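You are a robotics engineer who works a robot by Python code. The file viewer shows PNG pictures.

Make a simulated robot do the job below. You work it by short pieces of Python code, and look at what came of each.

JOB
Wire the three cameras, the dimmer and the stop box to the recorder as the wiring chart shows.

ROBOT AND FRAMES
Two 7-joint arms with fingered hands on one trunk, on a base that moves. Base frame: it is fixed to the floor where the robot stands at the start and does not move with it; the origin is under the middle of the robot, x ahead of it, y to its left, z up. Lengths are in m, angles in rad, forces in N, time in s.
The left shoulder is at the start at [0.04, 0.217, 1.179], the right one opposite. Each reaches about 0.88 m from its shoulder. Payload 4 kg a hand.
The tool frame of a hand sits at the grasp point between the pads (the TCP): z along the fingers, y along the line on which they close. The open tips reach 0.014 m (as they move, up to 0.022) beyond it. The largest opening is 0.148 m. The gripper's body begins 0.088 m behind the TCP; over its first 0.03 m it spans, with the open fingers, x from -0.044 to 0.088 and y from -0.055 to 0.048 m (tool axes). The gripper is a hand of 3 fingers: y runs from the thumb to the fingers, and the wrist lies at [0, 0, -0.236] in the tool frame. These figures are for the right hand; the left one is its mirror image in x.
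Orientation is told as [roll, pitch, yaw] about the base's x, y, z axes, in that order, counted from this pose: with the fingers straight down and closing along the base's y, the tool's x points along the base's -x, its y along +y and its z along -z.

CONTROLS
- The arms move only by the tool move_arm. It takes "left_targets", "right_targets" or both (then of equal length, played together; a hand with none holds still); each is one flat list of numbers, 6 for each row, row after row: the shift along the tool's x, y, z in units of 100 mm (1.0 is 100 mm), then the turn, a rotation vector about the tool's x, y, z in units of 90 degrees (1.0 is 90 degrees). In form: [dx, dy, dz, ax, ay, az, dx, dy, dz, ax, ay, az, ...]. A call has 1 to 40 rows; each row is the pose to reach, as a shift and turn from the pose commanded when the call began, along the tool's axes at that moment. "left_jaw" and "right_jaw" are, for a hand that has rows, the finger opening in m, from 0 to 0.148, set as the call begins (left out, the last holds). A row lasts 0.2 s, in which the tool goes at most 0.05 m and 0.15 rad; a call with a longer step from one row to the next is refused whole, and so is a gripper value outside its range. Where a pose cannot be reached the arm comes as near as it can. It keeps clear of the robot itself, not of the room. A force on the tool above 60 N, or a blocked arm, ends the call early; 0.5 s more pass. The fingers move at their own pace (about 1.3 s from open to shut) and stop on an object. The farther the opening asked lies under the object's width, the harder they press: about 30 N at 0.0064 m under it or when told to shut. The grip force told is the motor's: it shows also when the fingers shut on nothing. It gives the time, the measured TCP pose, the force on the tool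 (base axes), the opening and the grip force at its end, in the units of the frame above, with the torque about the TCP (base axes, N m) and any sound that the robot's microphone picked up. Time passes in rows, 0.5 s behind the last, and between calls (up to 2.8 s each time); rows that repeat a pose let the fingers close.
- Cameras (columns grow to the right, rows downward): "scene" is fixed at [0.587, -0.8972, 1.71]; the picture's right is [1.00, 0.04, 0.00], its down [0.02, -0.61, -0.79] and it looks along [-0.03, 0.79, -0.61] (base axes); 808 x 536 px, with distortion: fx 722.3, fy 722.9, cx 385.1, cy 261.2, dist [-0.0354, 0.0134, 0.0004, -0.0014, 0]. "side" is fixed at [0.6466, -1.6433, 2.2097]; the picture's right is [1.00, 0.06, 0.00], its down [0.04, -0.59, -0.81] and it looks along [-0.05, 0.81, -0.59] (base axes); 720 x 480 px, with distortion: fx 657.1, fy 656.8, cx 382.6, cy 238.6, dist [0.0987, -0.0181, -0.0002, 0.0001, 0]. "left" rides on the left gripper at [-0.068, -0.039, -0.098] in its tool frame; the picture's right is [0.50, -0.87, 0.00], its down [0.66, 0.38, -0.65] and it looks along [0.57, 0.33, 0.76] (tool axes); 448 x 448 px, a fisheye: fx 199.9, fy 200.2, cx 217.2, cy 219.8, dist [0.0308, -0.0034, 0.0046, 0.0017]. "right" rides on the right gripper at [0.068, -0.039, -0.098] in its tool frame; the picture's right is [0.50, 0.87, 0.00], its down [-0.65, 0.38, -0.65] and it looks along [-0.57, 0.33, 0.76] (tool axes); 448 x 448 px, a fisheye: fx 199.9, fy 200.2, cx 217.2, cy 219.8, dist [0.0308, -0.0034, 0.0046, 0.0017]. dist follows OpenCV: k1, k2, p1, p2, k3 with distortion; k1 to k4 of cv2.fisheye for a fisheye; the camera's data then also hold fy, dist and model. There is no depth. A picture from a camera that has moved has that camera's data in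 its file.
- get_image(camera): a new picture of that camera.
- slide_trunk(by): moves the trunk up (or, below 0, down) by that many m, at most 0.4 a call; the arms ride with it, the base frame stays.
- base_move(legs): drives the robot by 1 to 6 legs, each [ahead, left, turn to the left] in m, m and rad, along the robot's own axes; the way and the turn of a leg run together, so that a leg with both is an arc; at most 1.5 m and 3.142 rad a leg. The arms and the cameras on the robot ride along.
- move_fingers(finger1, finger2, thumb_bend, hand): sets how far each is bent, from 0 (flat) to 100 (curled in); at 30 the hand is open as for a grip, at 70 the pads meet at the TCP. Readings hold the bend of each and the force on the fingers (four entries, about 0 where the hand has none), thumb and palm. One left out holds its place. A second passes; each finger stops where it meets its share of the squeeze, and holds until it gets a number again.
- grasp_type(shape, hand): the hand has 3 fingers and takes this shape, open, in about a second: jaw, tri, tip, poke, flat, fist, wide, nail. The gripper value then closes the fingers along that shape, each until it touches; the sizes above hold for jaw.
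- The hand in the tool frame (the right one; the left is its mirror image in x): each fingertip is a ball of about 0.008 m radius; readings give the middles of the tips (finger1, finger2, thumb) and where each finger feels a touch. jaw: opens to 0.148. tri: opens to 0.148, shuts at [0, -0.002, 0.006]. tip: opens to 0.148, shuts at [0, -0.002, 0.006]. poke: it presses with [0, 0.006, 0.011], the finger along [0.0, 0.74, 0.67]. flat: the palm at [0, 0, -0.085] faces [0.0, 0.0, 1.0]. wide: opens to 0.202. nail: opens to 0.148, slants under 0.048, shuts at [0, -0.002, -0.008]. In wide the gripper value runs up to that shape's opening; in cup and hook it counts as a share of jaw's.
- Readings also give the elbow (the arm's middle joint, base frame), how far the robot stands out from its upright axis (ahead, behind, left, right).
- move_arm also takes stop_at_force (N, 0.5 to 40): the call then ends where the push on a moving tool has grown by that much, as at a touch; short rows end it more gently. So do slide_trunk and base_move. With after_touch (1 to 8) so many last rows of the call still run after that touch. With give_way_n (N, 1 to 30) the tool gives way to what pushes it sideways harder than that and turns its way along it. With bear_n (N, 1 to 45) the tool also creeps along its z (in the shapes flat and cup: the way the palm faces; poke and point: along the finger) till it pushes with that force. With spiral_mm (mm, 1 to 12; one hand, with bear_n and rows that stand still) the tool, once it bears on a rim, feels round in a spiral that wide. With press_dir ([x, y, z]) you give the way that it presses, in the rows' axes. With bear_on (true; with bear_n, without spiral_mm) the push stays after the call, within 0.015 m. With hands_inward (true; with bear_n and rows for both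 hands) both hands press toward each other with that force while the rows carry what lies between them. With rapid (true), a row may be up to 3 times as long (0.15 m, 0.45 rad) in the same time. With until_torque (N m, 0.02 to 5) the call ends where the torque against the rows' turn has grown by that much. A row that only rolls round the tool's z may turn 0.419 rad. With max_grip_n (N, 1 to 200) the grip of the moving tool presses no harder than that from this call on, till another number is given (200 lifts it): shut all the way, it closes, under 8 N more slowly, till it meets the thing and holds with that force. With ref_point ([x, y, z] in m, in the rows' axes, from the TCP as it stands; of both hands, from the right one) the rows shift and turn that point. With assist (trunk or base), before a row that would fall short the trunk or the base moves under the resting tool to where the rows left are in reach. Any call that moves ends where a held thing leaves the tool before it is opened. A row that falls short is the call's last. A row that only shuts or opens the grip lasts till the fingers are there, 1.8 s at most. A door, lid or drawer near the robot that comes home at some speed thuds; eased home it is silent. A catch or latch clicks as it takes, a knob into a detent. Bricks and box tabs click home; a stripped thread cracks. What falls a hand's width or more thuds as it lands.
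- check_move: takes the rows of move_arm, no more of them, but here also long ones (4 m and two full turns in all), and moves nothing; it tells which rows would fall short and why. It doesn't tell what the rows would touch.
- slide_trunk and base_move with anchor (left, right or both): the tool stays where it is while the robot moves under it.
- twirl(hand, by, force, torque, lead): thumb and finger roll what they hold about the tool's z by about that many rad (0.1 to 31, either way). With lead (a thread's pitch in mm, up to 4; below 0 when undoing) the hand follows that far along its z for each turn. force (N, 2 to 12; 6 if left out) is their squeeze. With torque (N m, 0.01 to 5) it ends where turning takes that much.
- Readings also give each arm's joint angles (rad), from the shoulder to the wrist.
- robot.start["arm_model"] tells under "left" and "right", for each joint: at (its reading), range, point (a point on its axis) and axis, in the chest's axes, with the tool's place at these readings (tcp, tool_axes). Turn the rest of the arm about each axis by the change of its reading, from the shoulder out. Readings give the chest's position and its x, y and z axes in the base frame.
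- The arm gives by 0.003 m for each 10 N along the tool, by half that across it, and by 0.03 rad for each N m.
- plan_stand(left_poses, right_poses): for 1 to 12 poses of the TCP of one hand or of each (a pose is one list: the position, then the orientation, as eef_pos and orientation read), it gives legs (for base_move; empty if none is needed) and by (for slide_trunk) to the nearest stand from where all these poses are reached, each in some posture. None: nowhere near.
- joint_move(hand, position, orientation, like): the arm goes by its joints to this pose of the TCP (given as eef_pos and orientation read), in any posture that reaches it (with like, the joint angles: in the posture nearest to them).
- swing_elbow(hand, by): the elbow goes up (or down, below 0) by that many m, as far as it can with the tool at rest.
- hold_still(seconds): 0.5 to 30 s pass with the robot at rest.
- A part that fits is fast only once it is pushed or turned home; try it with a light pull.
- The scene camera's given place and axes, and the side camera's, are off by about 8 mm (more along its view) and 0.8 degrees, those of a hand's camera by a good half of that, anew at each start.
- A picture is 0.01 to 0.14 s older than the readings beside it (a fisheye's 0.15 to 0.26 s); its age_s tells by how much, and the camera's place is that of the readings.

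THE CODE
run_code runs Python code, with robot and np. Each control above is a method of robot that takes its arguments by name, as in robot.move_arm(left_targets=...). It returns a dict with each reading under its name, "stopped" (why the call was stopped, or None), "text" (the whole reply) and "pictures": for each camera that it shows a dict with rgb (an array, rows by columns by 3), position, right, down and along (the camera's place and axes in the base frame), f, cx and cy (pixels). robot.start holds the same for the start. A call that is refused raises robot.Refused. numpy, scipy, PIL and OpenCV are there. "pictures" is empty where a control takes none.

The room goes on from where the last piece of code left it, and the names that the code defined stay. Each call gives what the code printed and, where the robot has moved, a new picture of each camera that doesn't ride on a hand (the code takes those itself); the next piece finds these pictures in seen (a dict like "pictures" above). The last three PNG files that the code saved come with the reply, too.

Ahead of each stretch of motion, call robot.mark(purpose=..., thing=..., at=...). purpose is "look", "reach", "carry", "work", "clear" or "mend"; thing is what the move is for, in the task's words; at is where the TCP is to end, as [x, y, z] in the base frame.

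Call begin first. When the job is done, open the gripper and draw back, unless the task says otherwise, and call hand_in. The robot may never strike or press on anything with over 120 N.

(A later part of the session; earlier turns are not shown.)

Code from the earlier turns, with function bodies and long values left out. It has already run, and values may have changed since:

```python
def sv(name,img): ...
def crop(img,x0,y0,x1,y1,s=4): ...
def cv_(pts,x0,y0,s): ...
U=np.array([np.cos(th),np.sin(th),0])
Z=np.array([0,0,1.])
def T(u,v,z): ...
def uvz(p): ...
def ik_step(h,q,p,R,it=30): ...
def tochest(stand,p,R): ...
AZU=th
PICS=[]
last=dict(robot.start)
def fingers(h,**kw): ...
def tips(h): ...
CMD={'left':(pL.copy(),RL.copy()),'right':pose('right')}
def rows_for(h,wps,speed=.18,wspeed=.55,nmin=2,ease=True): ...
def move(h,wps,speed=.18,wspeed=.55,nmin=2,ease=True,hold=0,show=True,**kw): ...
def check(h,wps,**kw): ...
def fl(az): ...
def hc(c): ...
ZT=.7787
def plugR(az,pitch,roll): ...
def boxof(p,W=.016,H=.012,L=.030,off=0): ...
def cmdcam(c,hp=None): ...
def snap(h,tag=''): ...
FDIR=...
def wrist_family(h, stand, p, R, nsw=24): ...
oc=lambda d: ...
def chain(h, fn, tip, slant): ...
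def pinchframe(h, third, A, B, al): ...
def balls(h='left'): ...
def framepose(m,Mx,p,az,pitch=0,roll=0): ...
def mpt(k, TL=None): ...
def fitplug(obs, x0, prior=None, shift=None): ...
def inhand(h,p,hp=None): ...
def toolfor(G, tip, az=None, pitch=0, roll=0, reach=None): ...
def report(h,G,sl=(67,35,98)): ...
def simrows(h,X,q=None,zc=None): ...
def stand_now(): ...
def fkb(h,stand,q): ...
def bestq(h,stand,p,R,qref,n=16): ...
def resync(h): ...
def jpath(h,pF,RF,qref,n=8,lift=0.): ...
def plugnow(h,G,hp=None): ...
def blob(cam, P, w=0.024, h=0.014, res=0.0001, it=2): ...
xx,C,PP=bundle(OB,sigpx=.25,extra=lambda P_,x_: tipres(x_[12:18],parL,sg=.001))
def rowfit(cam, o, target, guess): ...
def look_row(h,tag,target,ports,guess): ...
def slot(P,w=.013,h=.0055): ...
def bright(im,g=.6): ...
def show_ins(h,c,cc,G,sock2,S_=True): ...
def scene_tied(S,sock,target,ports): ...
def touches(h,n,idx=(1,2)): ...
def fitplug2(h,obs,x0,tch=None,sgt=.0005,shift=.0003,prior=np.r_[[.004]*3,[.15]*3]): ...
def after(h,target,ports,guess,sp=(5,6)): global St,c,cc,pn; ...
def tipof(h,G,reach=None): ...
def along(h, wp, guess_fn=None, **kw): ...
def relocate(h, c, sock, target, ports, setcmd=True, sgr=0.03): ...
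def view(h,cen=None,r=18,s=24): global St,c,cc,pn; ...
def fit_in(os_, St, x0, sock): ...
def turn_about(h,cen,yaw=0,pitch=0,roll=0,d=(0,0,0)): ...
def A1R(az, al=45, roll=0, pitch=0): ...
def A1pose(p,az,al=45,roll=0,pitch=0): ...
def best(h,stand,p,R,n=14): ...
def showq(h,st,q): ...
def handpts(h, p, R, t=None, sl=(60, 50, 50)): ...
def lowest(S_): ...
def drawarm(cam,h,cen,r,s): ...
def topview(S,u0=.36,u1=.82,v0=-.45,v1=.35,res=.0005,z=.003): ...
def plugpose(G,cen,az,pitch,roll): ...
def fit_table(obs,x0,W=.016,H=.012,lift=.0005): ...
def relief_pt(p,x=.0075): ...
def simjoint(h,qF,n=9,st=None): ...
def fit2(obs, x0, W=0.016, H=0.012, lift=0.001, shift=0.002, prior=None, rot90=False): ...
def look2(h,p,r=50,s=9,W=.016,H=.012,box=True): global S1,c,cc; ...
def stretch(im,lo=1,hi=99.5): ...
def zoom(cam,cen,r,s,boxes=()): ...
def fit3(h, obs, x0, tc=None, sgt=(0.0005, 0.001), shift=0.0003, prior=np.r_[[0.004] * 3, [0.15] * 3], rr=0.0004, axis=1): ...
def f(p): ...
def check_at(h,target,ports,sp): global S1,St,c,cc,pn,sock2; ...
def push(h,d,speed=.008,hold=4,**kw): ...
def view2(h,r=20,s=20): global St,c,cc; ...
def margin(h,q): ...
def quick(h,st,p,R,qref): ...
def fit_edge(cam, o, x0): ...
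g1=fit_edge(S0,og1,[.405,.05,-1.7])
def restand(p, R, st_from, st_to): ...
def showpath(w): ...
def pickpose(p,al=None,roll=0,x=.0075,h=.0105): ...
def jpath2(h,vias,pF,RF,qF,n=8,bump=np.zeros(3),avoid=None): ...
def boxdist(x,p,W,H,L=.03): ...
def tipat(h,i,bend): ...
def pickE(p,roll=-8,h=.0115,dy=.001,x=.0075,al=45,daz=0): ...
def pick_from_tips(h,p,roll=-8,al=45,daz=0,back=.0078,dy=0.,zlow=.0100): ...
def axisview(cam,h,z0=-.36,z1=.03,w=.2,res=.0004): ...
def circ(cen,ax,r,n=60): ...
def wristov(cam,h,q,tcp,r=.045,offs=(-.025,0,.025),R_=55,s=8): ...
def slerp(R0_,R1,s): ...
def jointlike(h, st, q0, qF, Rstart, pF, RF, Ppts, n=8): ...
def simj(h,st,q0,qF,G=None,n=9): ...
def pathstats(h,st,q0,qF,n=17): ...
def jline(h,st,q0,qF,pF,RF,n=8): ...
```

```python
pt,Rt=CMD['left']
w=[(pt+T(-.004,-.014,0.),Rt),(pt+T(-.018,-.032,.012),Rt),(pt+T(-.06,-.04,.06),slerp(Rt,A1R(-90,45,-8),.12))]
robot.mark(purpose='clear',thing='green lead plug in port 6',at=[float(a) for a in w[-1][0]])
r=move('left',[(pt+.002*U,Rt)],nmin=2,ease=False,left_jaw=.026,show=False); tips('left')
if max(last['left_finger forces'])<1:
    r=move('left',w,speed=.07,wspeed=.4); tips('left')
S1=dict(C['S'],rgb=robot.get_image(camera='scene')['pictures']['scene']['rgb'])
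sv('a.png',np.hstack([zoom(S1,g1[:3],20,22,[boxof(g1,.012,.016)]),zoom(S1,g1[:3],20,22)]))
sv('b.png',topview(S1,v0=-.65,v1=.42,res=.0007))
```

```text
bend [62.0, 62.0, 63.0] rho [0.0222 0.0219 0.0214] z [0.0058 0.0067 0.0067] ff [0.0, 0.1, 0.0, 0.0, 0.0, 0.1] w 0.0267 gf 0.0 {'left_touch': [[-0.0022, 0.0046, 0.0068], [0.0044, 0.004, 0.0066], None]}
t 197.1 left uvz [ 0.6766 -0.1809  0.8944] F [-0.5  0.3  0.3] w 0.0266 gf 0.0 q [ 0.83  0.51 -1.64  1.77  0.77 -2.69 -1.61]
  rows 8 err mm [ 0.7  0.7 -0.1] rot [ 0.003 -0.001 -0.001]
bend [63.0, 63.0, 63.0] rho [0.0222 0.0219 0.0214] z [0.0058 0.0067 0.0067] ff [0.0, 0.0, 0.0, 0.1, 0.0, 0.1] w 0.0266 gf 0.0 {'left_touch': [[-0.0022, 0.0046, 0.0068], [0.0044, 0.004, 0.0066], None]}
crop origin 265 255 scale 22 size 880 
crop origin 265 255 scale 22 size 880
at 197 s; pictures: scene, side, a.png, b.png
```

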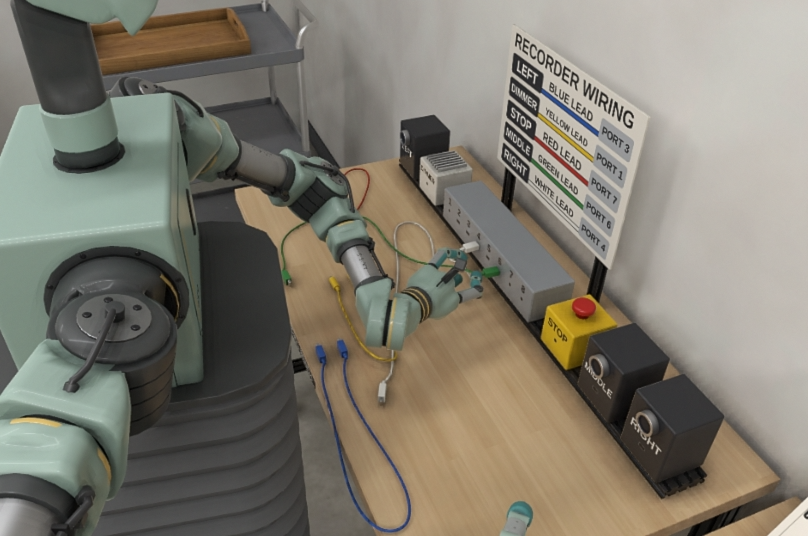

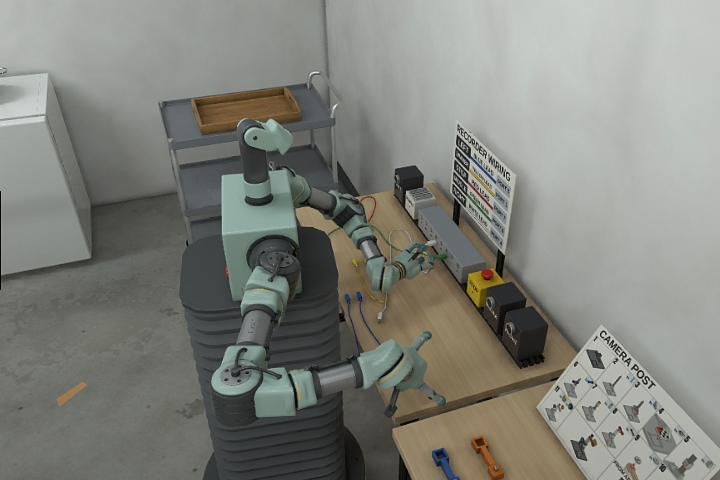

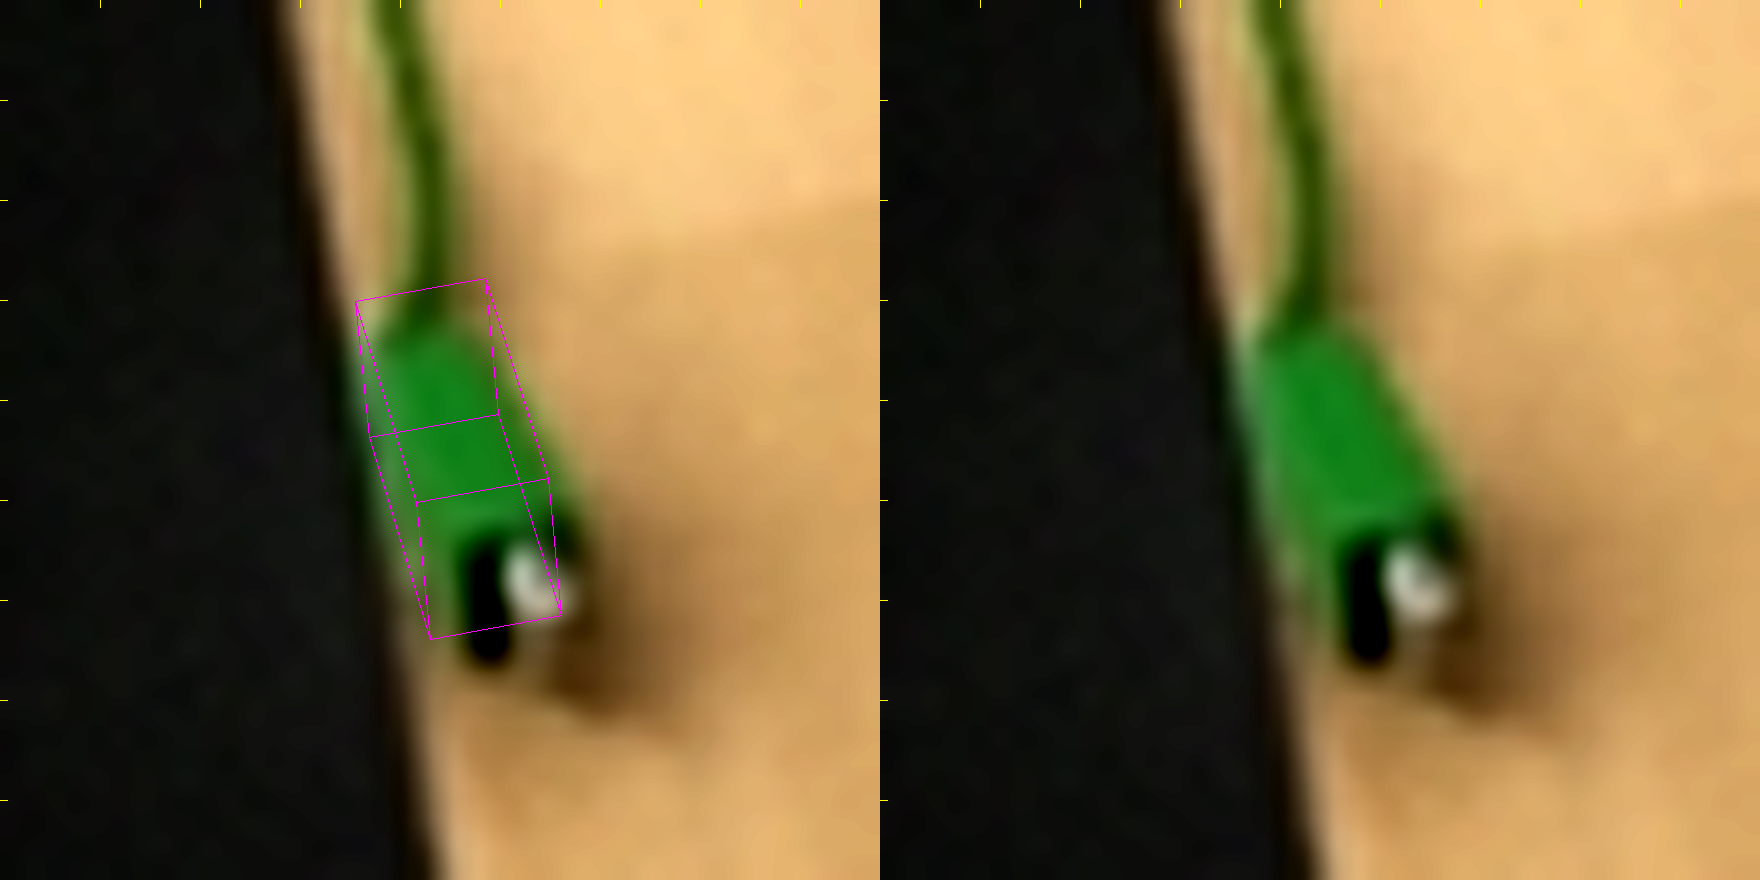

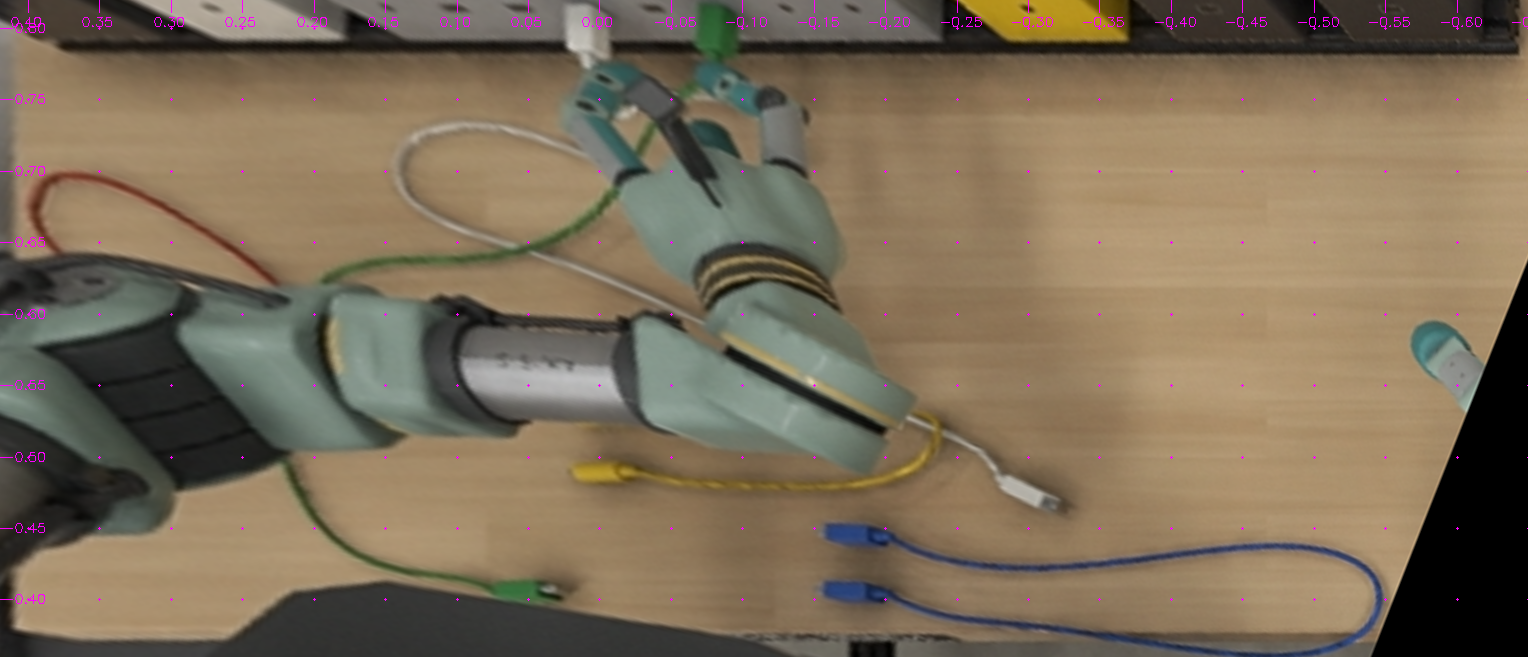

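```python
os_=cv_({'rRt':(362,335),'rLt':(478,315),'fRt':(455,540),'fLt':(582,508),'fRb':(465,672)},265,255,22)
g1=fit_edge(S1,os_,[.405,.045,np.radians(-88)]); g1[:3]+=T(-.0008,0,0)
def pick_nom(h,p,b=(68,66),roll=-8,al=45,daz=0,back=.0078,dy=0.,zlow=.0098):
    R=A1R(np.degrees(p[3]-AZU)+daz,al,roll); t=np.array([(.0112+(68-b[i])*.00207)*FDIR[h][('f1','f2')[i]]+[0,0,.006] for i in(0,1)]); w=t@R.T
    f,l=fl(p[3]); P=p[:3]-f*(.015+back)+l*dy; m=w.mean(0); pt=P-m
    m2=R@np.array([0,.0060,.0056]); pt=pt+f*((m-m2)@f); pt[2]=ZT+zlow-w[:,2].min(); return pt,R
pk=pick_nom('left',g1); pre=(pk[0]+.06*Z,pk[1]); st=stand_now(); q0=np.array(last['left_joint angles'])
print(best('left',st,*pk,n=24))
qF,e=ik_step('left',np.array([0.35,1.6,-1.15,1.45,-0.87,1.25,-2.35]),*tochest(st,*pre),80); print(qF.round(2),e)
simj('left',st,q0,qF)
qM,e=ik_step('left',np.array([1.0,1.07,-1.55,2.29,0.81,-1.55,-2.3]),*tochest(st,T(.60,-.13,.95),slerp(pk[1],CMD['left'][1],.55)),80); print(qM.round(2),e)
simj('left',st,qM,qF)
```

```text
u,v [0.4048 0.0445] az -88.8 rms 0.64
{1: (np.float64(0.57), [-0.31, 1.3, -0.4, 1.32, -1.21, 1.38, -2.43]), -1: (np.float64(0.22), [-0.37, 1.25, -0.24, 1.32, 2.64, -1.46, 1.58])}
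[ 0.3   1.57 -1.22  1.49 -0.83  1.22 -2.49] 4.546338544692725e-05
0.00 tcp [ 0.671 -0.177  0.9  ] wrist [ 0.48 -0.3   0.95] elbow [ 0.44 -0.04  1.04] ax6z 0.07 
0.12 tcp [ 0.668 -0.119  0.83 ] wrist [ 0.49 -0.24  0.93] elbow [0.42 0.01 1.04] ax6z -0.03 
0.25 tcp [ 0.669 -0.081  0.78 ] wrist [ 0.49 -0.17  0.91] elbow [0.39 0.05 1.05] ax6z -0.13 
0.38 tcp [ 0.668 -0.057  0.752] wrist [ 0.49 -0.1   0.9 ] elbow [0.37 0.09 1.07] ax6z -0.21 
0.50 tcp [ 0.656 -0.039  0.744] wrist [ 0.48 -0.02  0.9 ] elbow [0.34 0.13 1.09] ax6z -0.25 
0.62 tcp [ 0.622 -0.023  0.75 ] wrist [0.47 0.05 0.92] elbow [0.31 0.16 1.12] ax6z -0.26 
0.75 tcp [ 0.564 -0.002  0.768] wrist [0.46 0.12 0.94] elbow [0.29 0.18 1.16] ax6z -0.20 
0.88 tcp [0.488 0.028 0.802] wrist [0.44 0.18 0.98] elbow [0.27 0.2  1.2 ] ax6z -0.09 
1.00 tcp [0.407 0.067 0.858] wrist [0.43 0.23 1.02] elbow [0.25 0.21 1.24] ax6z 0.08 
[ 1.07  1.17 -1.55  2.39  0.84 -1.53 -2.38] 4.96659046667364e-05
0.00 tcp [ 0.6  -0.13  0.95] wrist [ 0.45 -0.12  1.13] elbow [0.38 0.15 1.18] ax6z -0.15 
0.12 tcp [ 0.622 -0.128  0.933] wrist [ 0.46 -0.09  1.1 ] elbow [0.36 0.16 1.18] ax6z -0.25 
0.25 tcp [ 0.637 -0.119  0.921] wrist [ 0.47 -0.05  1.07] elbow [0.34 0.17 1.18] ax6z -0.33 
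0.38 tcp [ 0.639 -0.105  0.911] wrist [ 0.48 -0.01  1.05] elbow [0.32 0.18 1.18] ax6z -0.38 
0.50 tcp [ 0.624 -0.087  0.897] wrist [0.47 0.04 1.03] elbow [0.3  0.19 1.19] ax6z -0.39 
0.62 tcp [ 0.59  -0.062  0.881] wrist [0.47 0.08 1.02] elbow [0.28 0.19 1.2 ] ax6z -0.36 
0.75 tcp [ 0.54  -0.028  0.864] wrist [0.46 0.13 1.01] elbow [0.27 0.2  1.21] ax6z -0.27 
0.88 tcp [0.476 0.015 0.853] wrist [0.44 0.18 1.01] elbow [0.26 0.2  1.22] ax6z -0.12 
1.00 tcp [0.407 0.067 0.858] wrist [0.43 0.23 1.02] elbow [0.25 0.21 1.24] ax6z 0.08
at 197 s; pictures: none, as the robot has not moved
```

```python
def jline2(h,st,qa,qb,pa,pb,n=8,bump=0.):
    # poses along the joint line qa..qb, tied to the given end poses
    ta,Ra=fkb(h,st,qa)[:2]; tb,Rb=fkb(h,st,qb)[:2]; w=[]
    for s in np.linspace(0,1,n+1)[1:-1]:
        t,R=fkb(h,st,qa*(1-s)+qb*s)[:2]; w.append((t+(pa[0]-ta)*(1-s)+(pb[0]-tb)*s+bump*np.sin(np.pi*s)*Z,R))
    return w
pM=(T(.60,-.13,.95),slerp(pk[1],CMD['left'][1],.55))
w=[pM]+jline2('left',st,qM,qF,pM,pre,bump=.02)+[pre,(pk[0]+.025*Z,pk[1])]
X=rows_for('left',w,speed=.2,wspeed=.6); print(len(X)); simrows('left',X); tx=check('left',w,speed=.2,wspeed=.6); print(tx)
if tx.startswith('every row'):
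    robot.mark(purpose='reach',thing='green lead, second plug',at=[float(a) for a in pk[0]])
    r=move('left',w,speed=.2,wspeed=.6,left_jaw=.021)
    if last['left_joint angles'][5]>0:
        r=fingers('left',finger1=68,finger2=66); print(last['left_fingertips'])
    look2('left',g1,W=.012,H=.016)
```

```text
23
2 [ 0.94  0.72 -1.66  2.15  0.93 -2.52 -1.7 ] e 0.0001 elbow [0.45 0.03 1.09] wrist [ 0.45 -0.24  1.03] ax6z 0.10
5 [ 1.13  0.99 -1.71  2.38  0.89 -1.98 -2.03] e 0.0000 elbow [0.42 0.1  1.17] wrist [ 0.44 -0.17  1.11] ax6z -0.04
8 [ 1.2   1.18 -1.71  2.38  0.79 -1.44 -2.34] e 0.0000 elbow [0.38 0.15 1.2 ] wrist [ 0.45 -0.11  1.13] ax6z -0.16
11 [ 1.04  1.33 -1.66  2.12  0.28 -0.61 -2.35] e 0.0000 elbow [0.33 0.18 1.2 ] wrist [ 0.48 -0.02  1.08] ax6z -0.37
14 [ 0.8   1.47 -1.56  1.83 -0.23  0.28 -2.45] e 0.0001 elbow [0.28 0.2  1.22] wrist [0.46 0.1  1.03] ax6z -0.34
17 [ 0.79  1.53 -1.65  1.63 -0.57  0.83 -2.48] e 0.0001 elbow [0.26 0.2  1.23] wrist [0.44 0.18 1.02] ax6z -0.13
20 [ 0.76  1.57 -1.67  1.49 -0.83  1.21 -2.49] e 0.0000 elbow [0.25 0.21 1.24] wrist [0.43 0.23 1.02] ax6z 0.07
22 [ 0.7   1.49 -1.7   1.39 -0.76  1.19 -2.57] e 0.0000 elbow [0.27 0.2  1.22] wrist [0.43 0.23 0.99] ax6z 0.12
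every row is in reach
left fingertips at the last pose, as now bent (base frame): [[0.36, 0.234, 0.81], [0.326, 0.219, 0.815], [0.355, 0.207, 0.835]]
t 203.0 left uvz [0.4071 0.069  0.8251] F [ 0.2  0.4 -0.5] w 0.0209 gf 0.1 q [ 0.78  1.51 -1.79  1.41 -0.74  1.18 -2.58]
  rows 23 err mm [0.6 2.  2.1] rot [0.001 0.003 0.001]
bend [68.0, 66.0, 65.0] rho [0.0114 0.0145 0.0179] z [0.0054 0.0058 0.0062] ff [0.1, 0.1, 0.0, 0.0, 0.1, 0.0] w 0.0113 gf 0.0 {'left_touch': [[-0.0022, 0.0046, 0.0068], [0.0044, 0.004, 0.0066], None]}
[[-0.0096, 0.0062, 0.0054], [0.0125, 0.0073, 0.0058], [-0.0002, -0.0179, 0.0062]]
crop origin 140 142 scale 9 size 900 
crop origin 255 245 scale 15 size 900
at 205 s; pictures: scene, side, a.png
```

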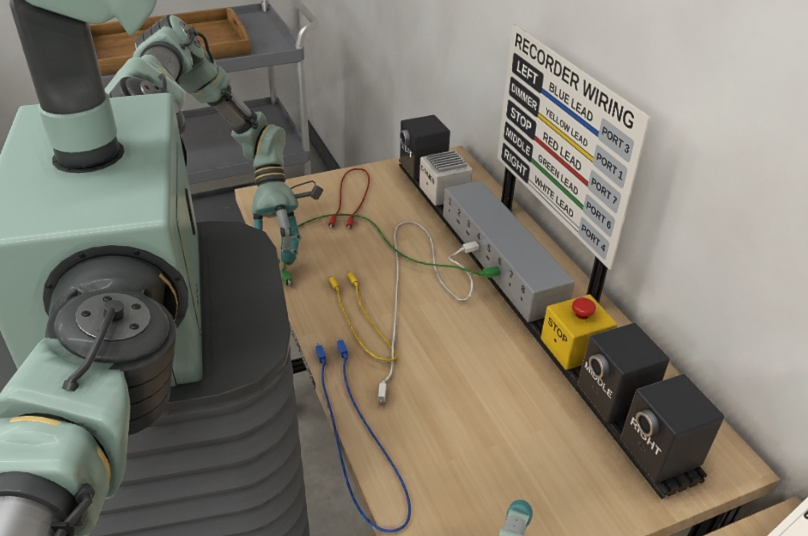

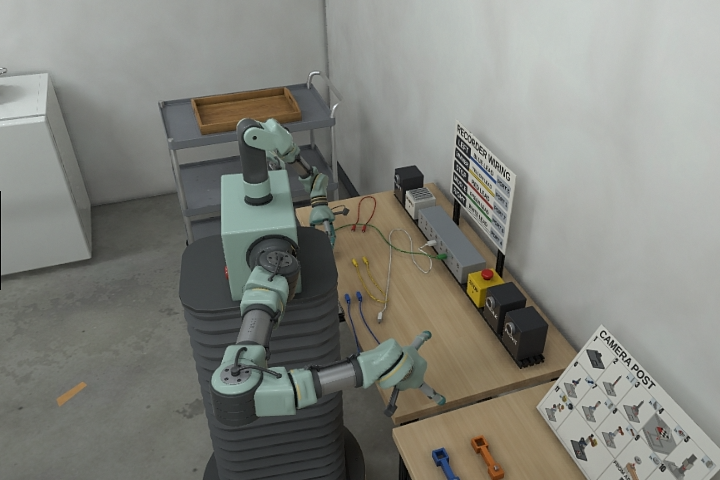

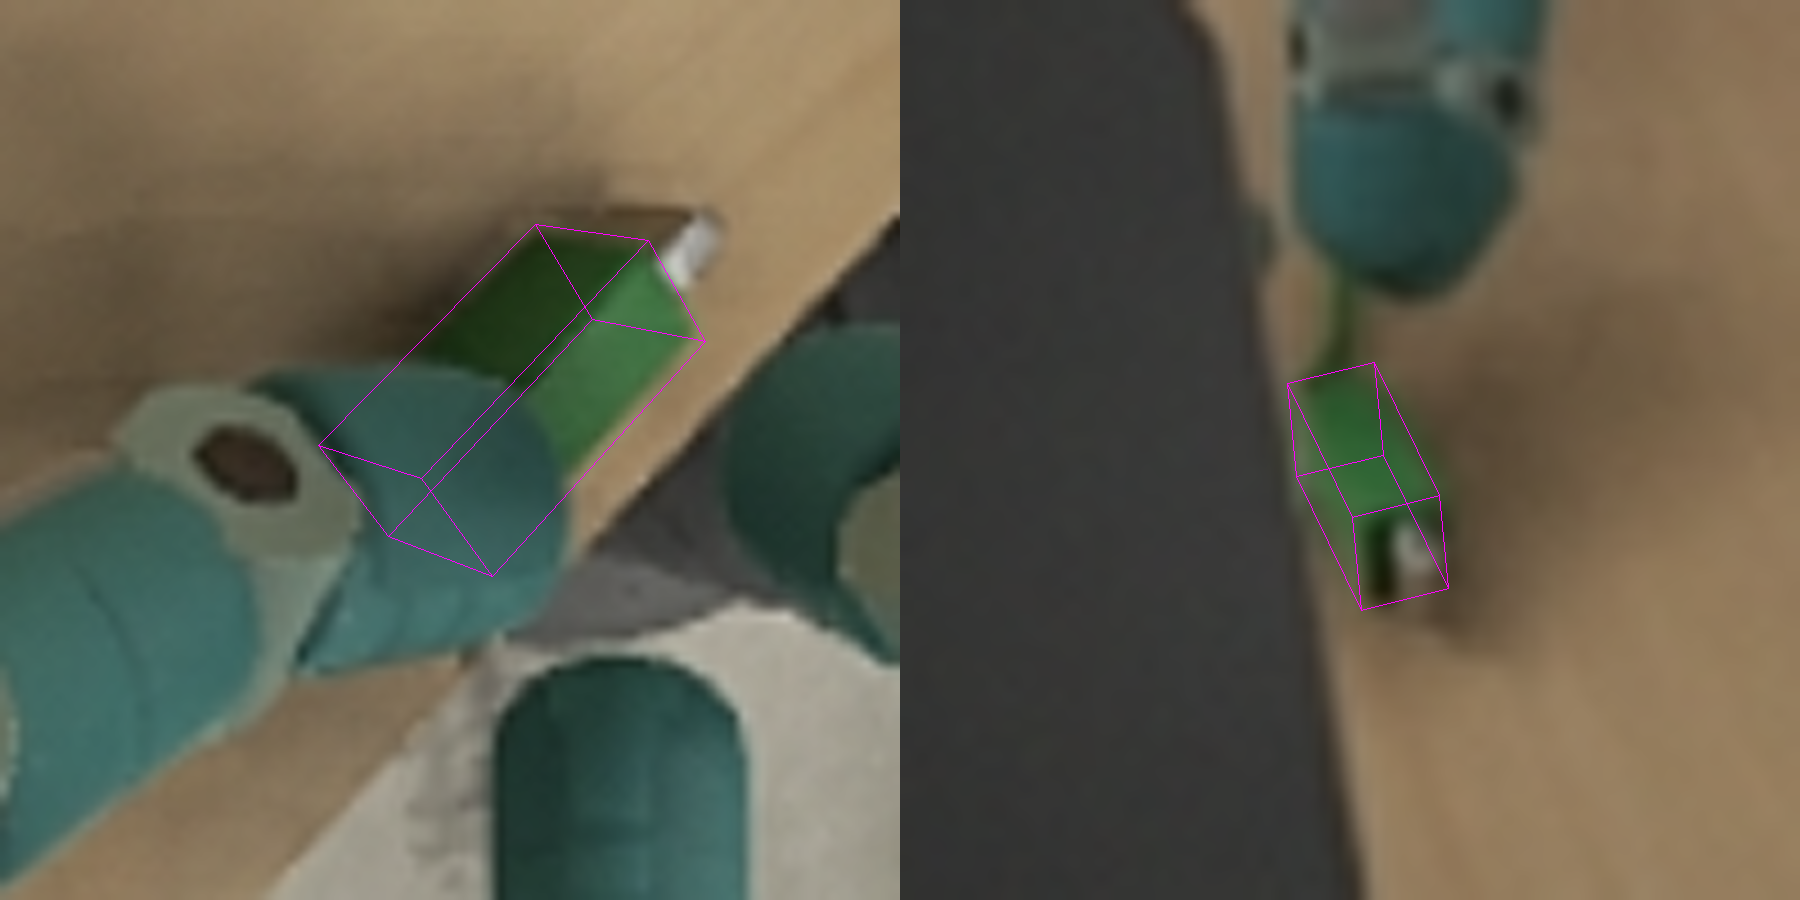

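```python
c=snap('left','g'); cc=cmdcam(c); S1=dict(C['S'],rgb=robot.get_image(camera='scene')['pictures']['scene']['rgb'])
sv('a.png',np.hstack([zoom(cc,g1[:3]+.010*fl(g1[3])[0],22,20),zoom(S1,g1[:3],20,22)]))
```

```text
crop origin 182 155 scale 20 size 880 
crop origin 266 257 scale 22 size 880
at 205 s; pictures: a.png
```

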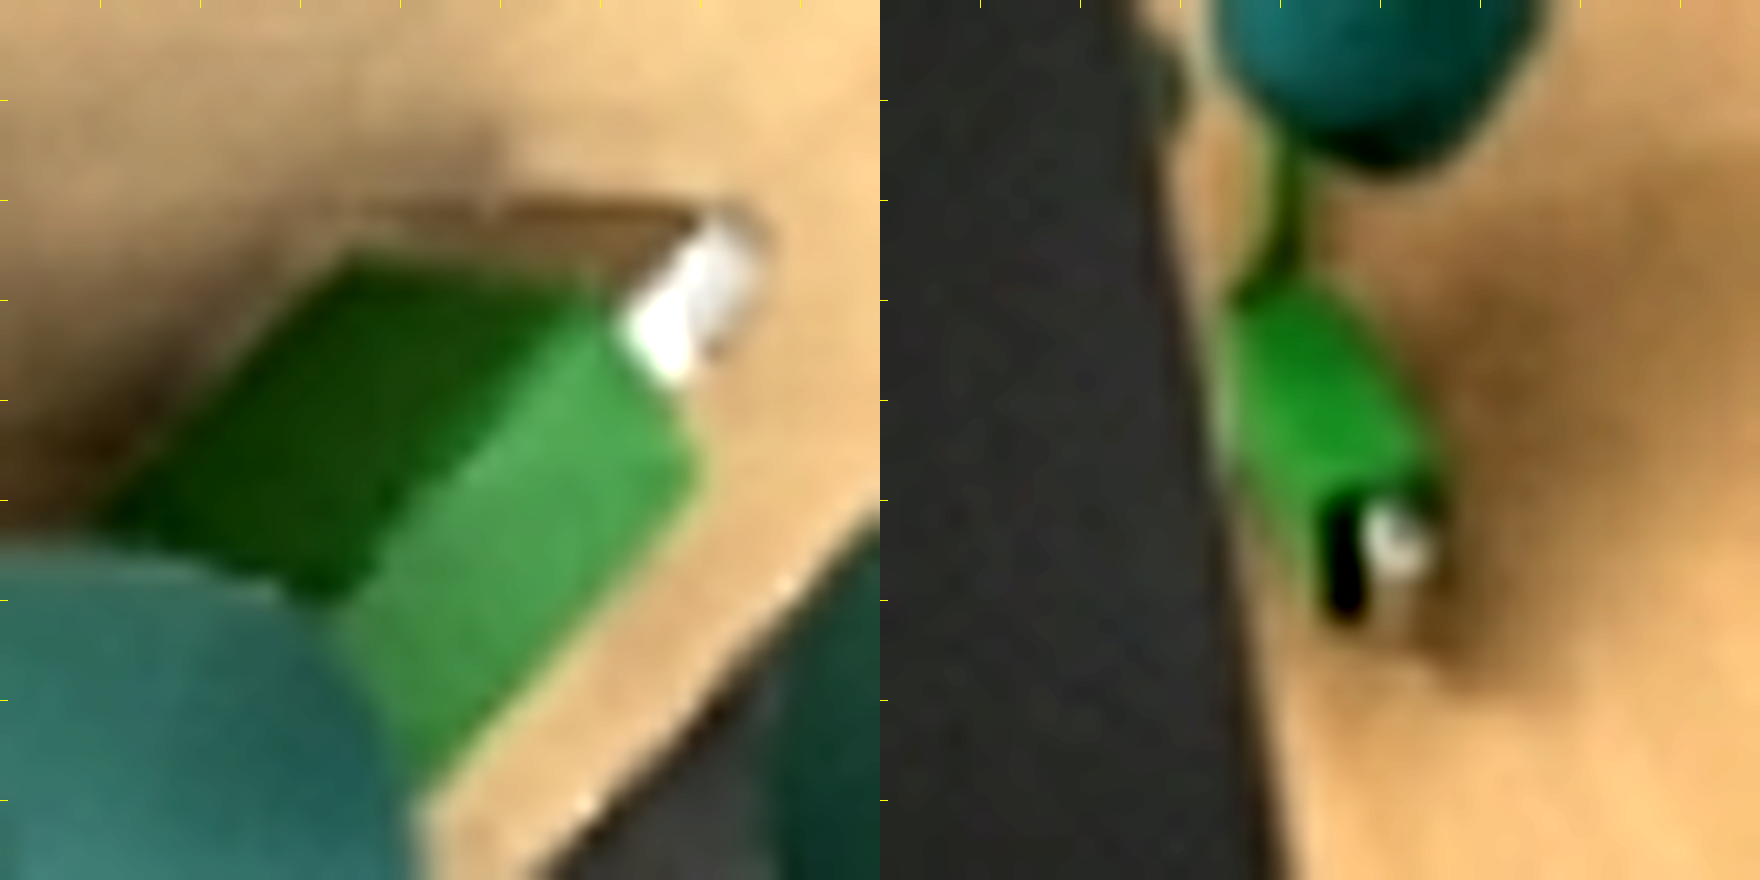

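```python
oh=cv_({'fLb':(345,255),'fLt':(592,288),'fRt':(705,478),'TLt':(725,205),'TRt':(778,255)},182,155,20)
os_=cv_({'rRt':(342,298),'rLt':(450,275),'fRt':(440,498),'fLt':(565,468),'fRb':(450,630)},266,257,22)
g1n=fit2([(cc,oh,.35),(S1,os_,.5)],g1,W=.012,H=.016,prior=np.r_[[.004]*3,.08,.02,.02],lift=.0008)
g1=np.r_[g1n[:2],ZT+.008,g1n[3],0,0]
pk=pick_from_tips('left',g1,zlow=.0092)
print([(((pk[0]+pk[1]@np.array(t))-g1[:3])@plugR(*g1[3:6])*1000).round(1) for t in last['left_fingertips']])
r=move('left',[(pk[0]+.011*Z,pk[1]),pk],speed=.025,hold=1)
tips('left'); print(last['left_fingertips'],uvz(last['left_torque']))
look2('left',g1,W=.012,H=.016)
```

```text
centre [0.4036 0.0444 0.7867] az -86.6 pitch -0.7 roll -0.0 rms 0.62 sd [0.4 0.6 0.7] [1.  0.8 0.9] shift [ 1.2  0.2 -0. ]
[array([-23.1,  11. ,   1.2]), array([-23.6, -11. ,   3.2]), array([-5.5,  4. , 18.8])]
t 206.2 left uvz [0.404  0.068  0.7991] F [0.6 0.3 0.8] w 0.0112 gf 0.7 q [ 0.72  1.46 -1.8   1.36 -0.64  1.14 -2.64]
  rows 7 err mm [-1.   1.   1.7] rot [ 0.001  0.004 -0.003]
bend [68.0, 66.0, 65.0] rho [0.0114 0.0145 0.0179] z [0.0054 0.0058 0.0062] ff [0.6, 0.0, 0.0, 0.0, 0.1, 0.0] w 0.0112 gf 0.7 {'left_touch': [[-0.0115, 0.0122, 0.0109], None, None]}
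[[-0.0096, 0.0062, 0.0054], [0.0125, 0.0073, 0.0058], [-0.0002, -0.0179, 0.0062]] [-0.0028 -0.0315  0.01  ]
crop origin 161 148 scale 9 size 900 
crop origin 254 245 scale 15 size 900
at 206 s; pictures: scene, side, a.png
```

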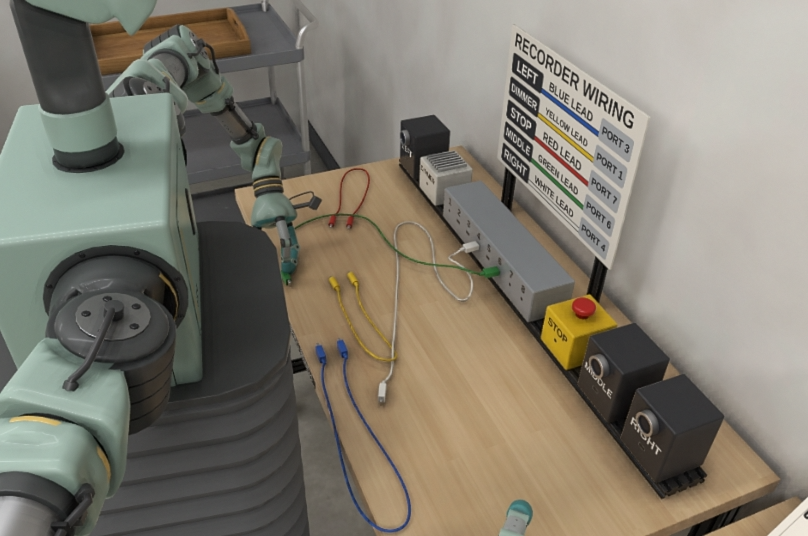

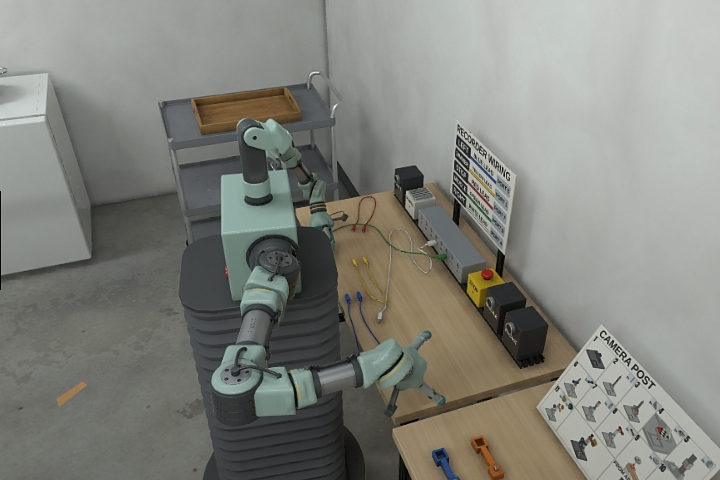

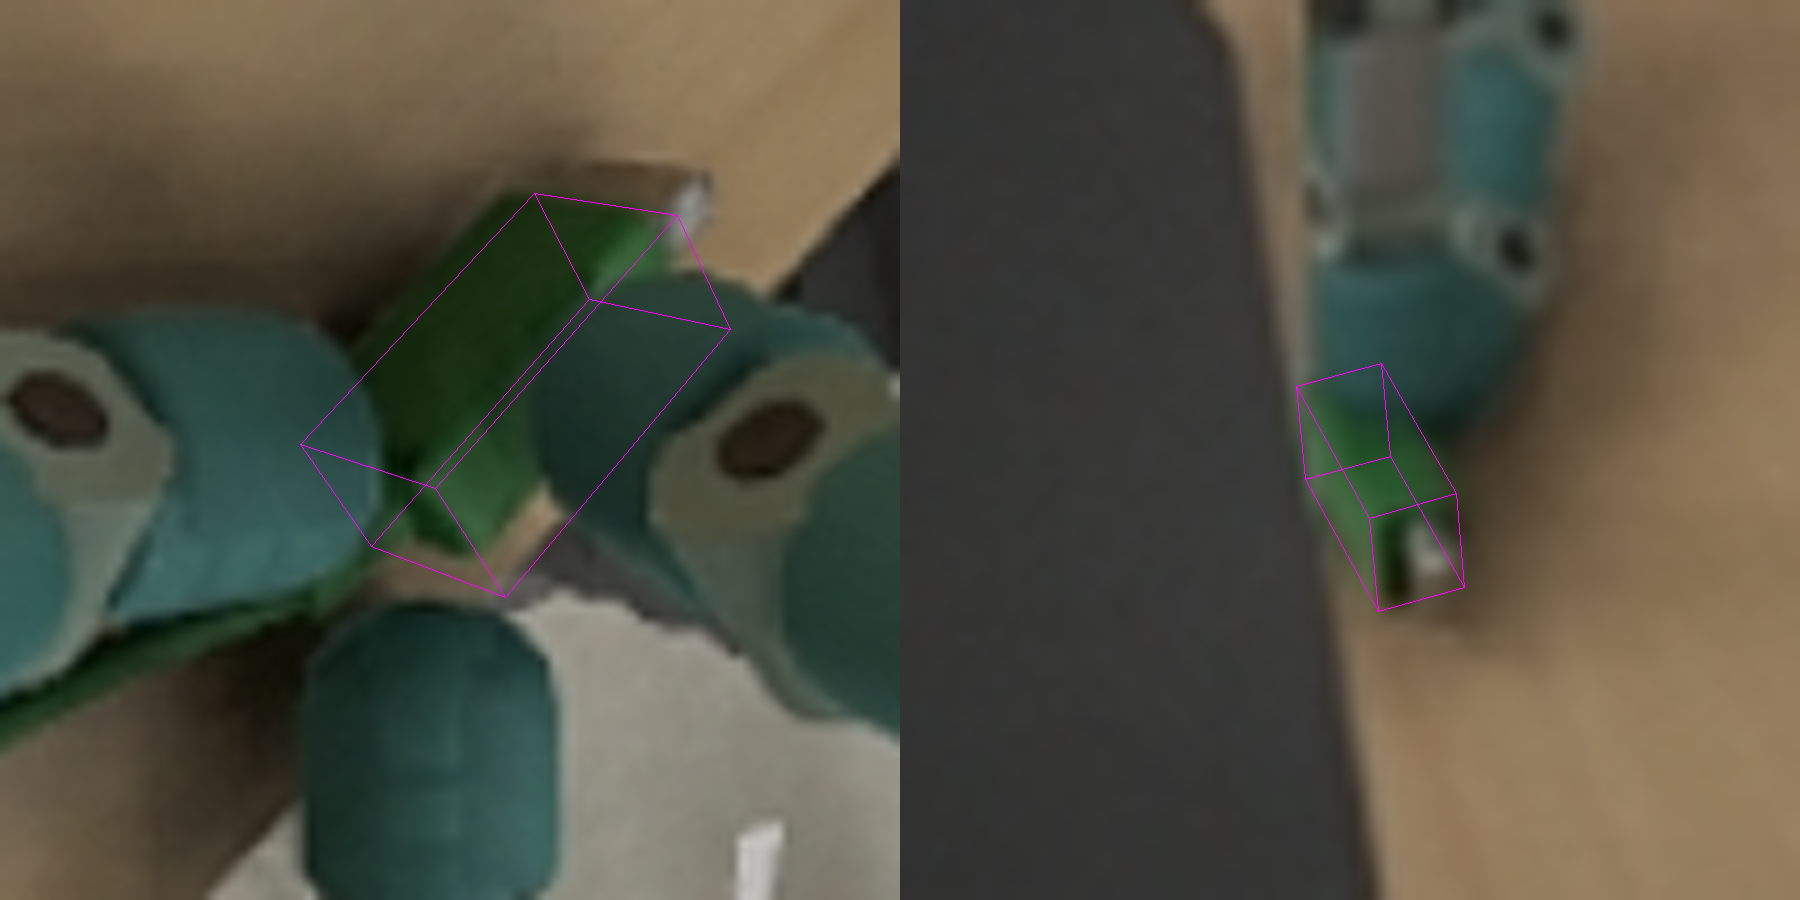

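```python
c=snap('left','g'); cc=cmdcam(c)
prev=[p for p in PICS if p['tag']=='l' and p['hand']=='left']
print([i for i,p in enumerate(prev)][-12:])
a=crop(c['rgb'],170,150,270,240,9); b=crop(prev[-5]['rgb'],170,150,270,240,9)
sv('a.png',np.hstack([stretch(a),stretch(b)]))
```

```text
[4, 5, 6, 7, 8, 9, 10, 11, 12, 13, 14, 15]
at 206 s; pictures: a.png
```

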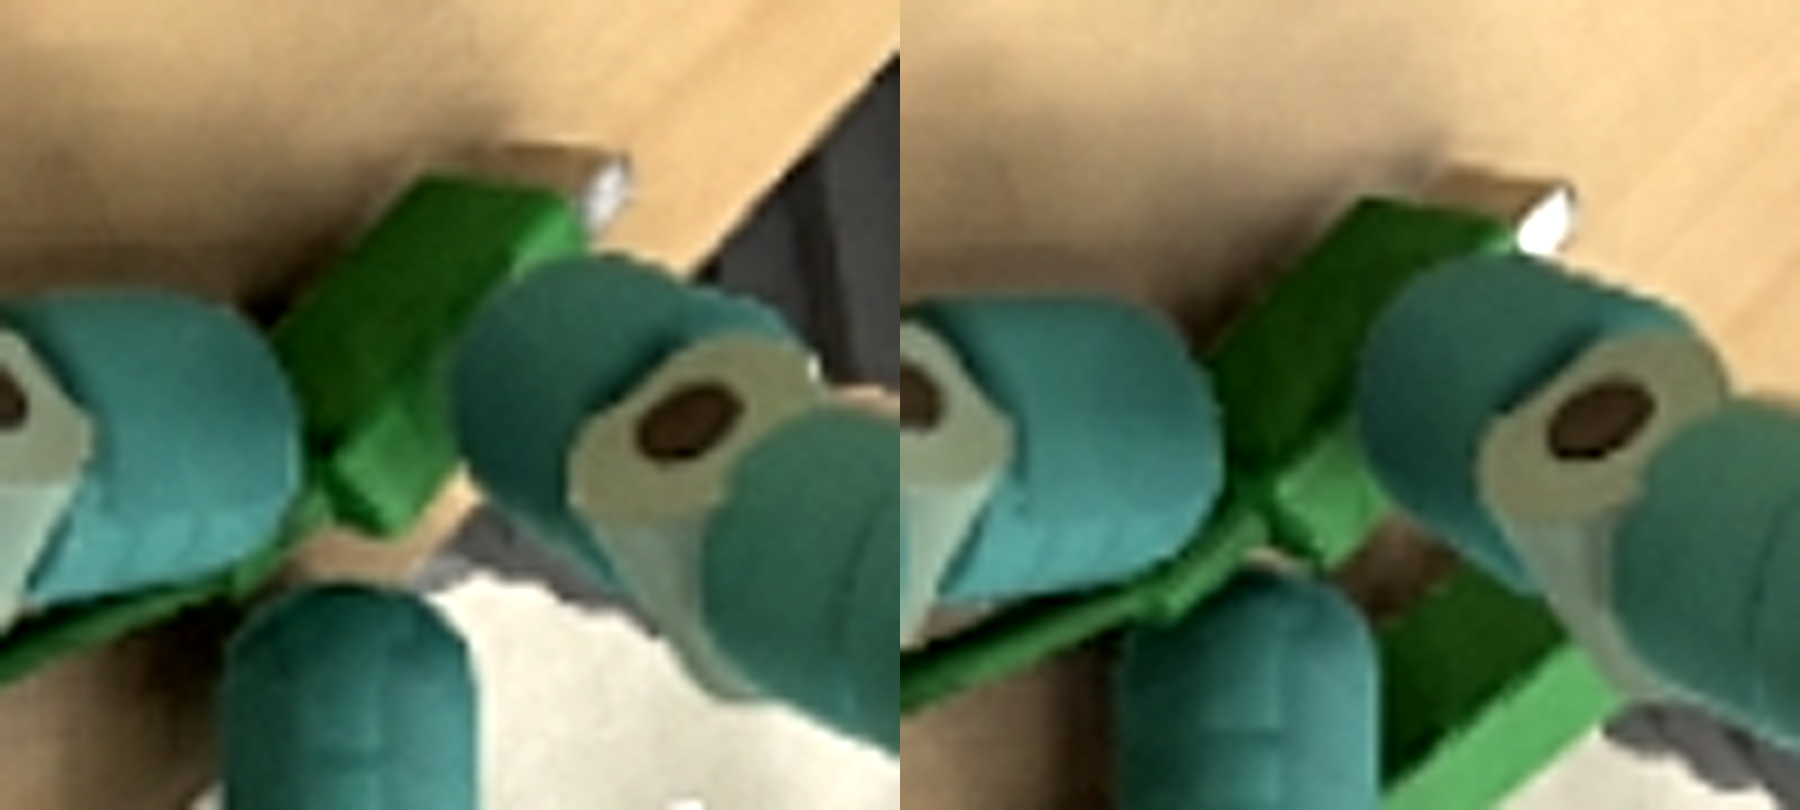

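```python
r=push('left',(0.5,0,-1.0),hold=0)
r=fingers('left',finger1=74,finger2=74); print(last['left_fingertips'],uvz(last['left_contact_force']))
look2('left',g1,W=.012,H=.016)
```

```text
t 207.1 left uvz [0.406  0.0671 0.7989] F [-0.1  1.1  2.9] w 0.0104 gf 1.5 q [ 0.72  1.46 -1.8   1.35 -0.64  1.14 -2.64]
  rows 2 err mm [0.5 0.1 2.5] rot [ 0.001  0.004 -0.003]
bend [69.0, 66.0, 65.0] rho [0.0099 0.0145 0.0179] z [0.0064 0.0058 0.0062] ff [2.1, 0.0, 0.0, 0.1, 0.0, 0.0] w 0.0104 gf 1.5 {'left_touch': [[-0.0123, 0.0125, 0.0106], None, None]}
torque [0.017 0.014 0.02 ] [[-0.009, 0.0042, 0.0064], [0.0125, 0.0073, 0.0058], [-0.0002, -0.0179, 0.0062]]
bend [68.0, 72.0, 65.0] rho [0.0132 0.0038 0.0193] z [0.0067 0.0028 0.0059] ff [8.7, 9.7, 0.0, 0.1, 0.1, 0.0] w 0.0089 gf 9.1 {'left_touch': [[-0.0071, 0.0025, 0.0061], [-0.0003, 0.0033, 0.0055], None]}
[[-0.013, 0.0023, 0.0067], [0.0028, 0.0025, 0.0028], [0.0009, -0.0193, 0.0059]] [-0.1785  0.8415 -0.3   ]
crop origin 163 149 scale 9 size 900 
crop origin 254 245 scale 15 size 900
at 208 s; pictures: scene, side, a.png
```

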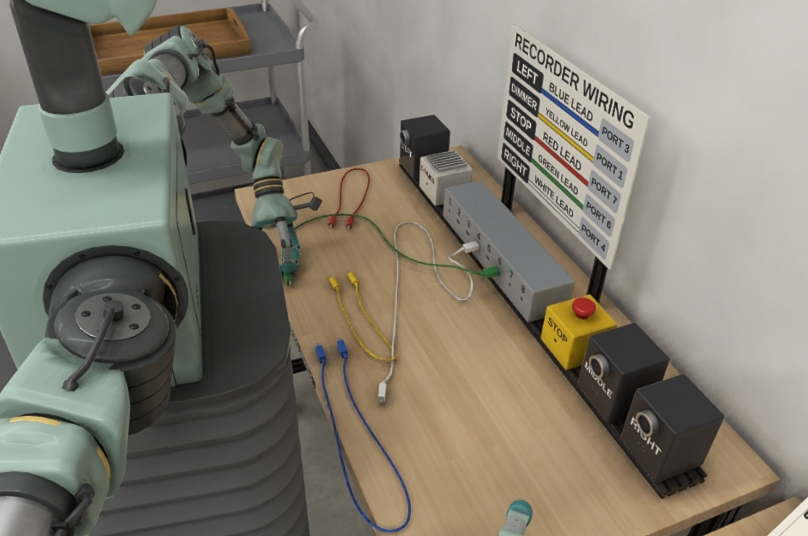

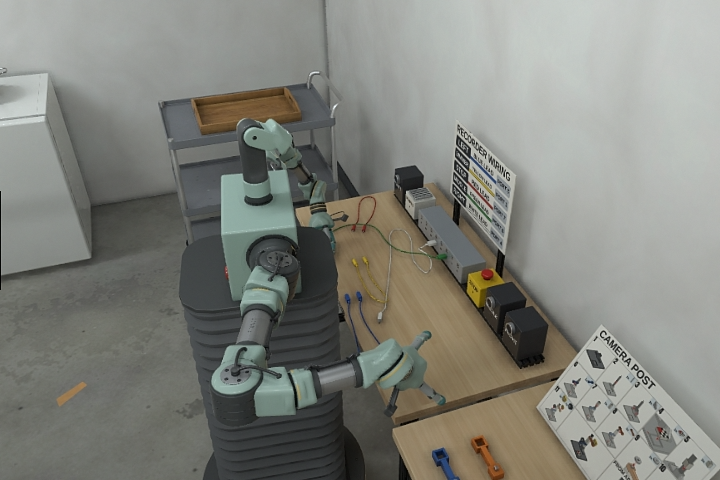

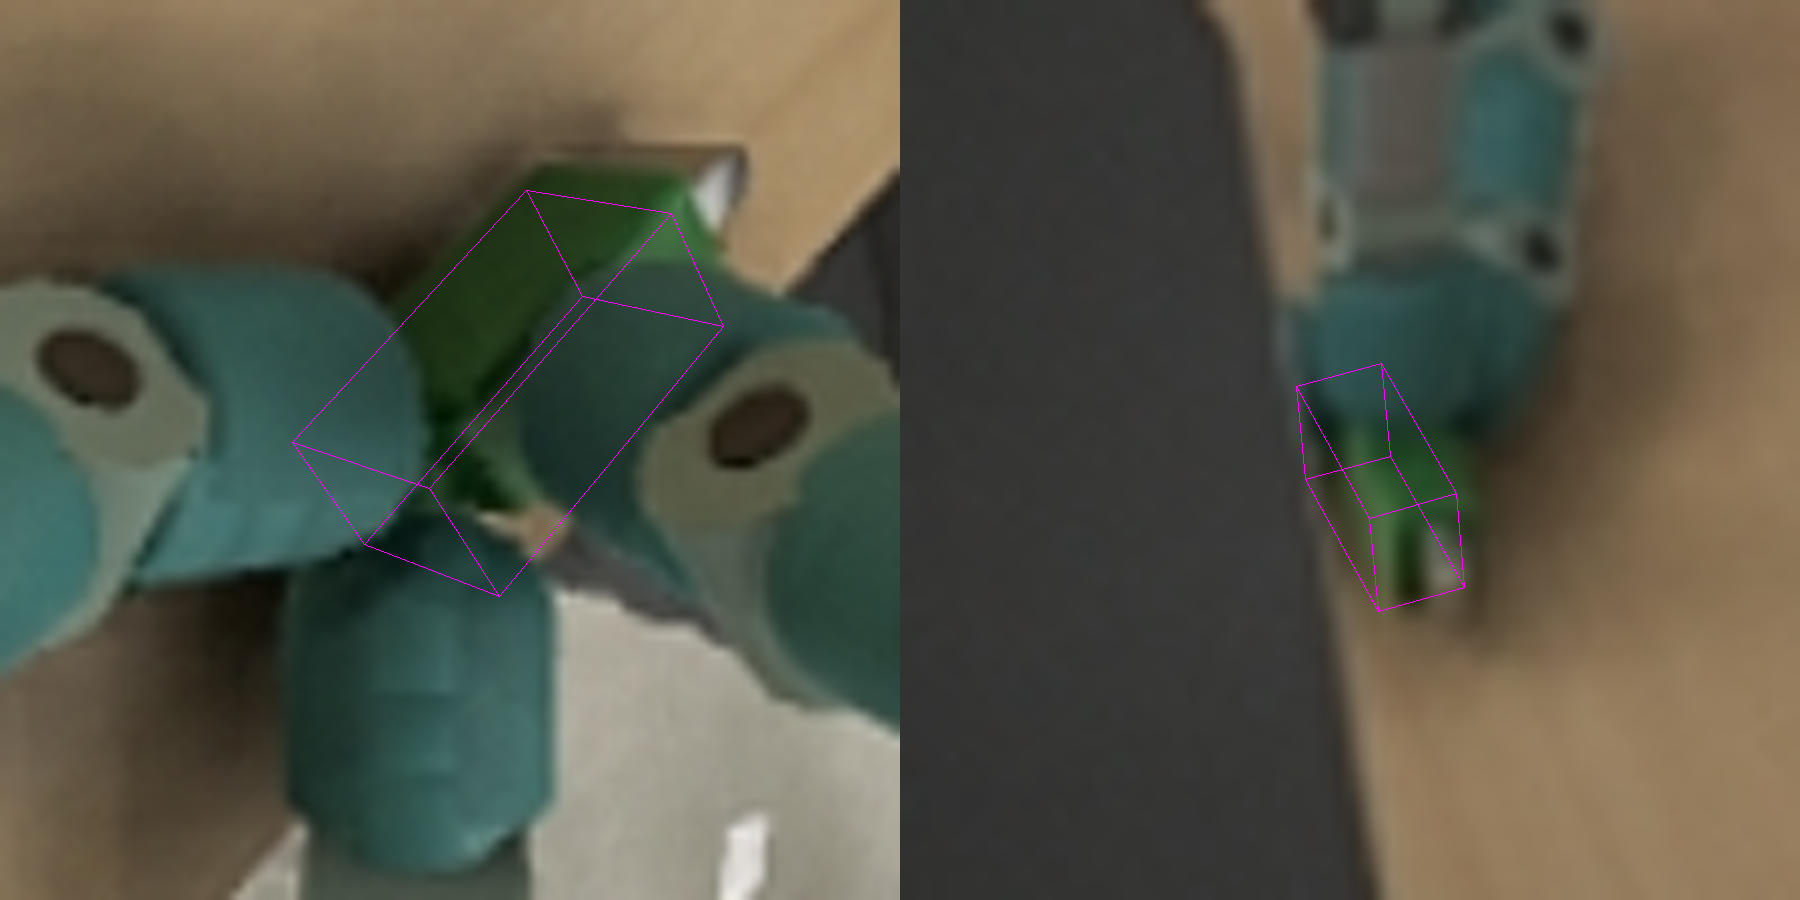

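```python
c=snap('left','g'); cc=cmdcam(c); S1=dict(C['S'],rgb=robot.get_image(camera='scene')['pictures']['scene']['rgb'])
sv('a.png',np.hstack([zoom(cc,g1[:3]+.003*fl(g1[3])[0],30,15),zoom(S1,g1[:3]+.005*fl(g1[3])[0],15,30)]))
```

```text
crop origin 192 158 scale 15 size 900 
crop origin 271 263 scale 30 size 900
at 208 s; pictures: a.png
```

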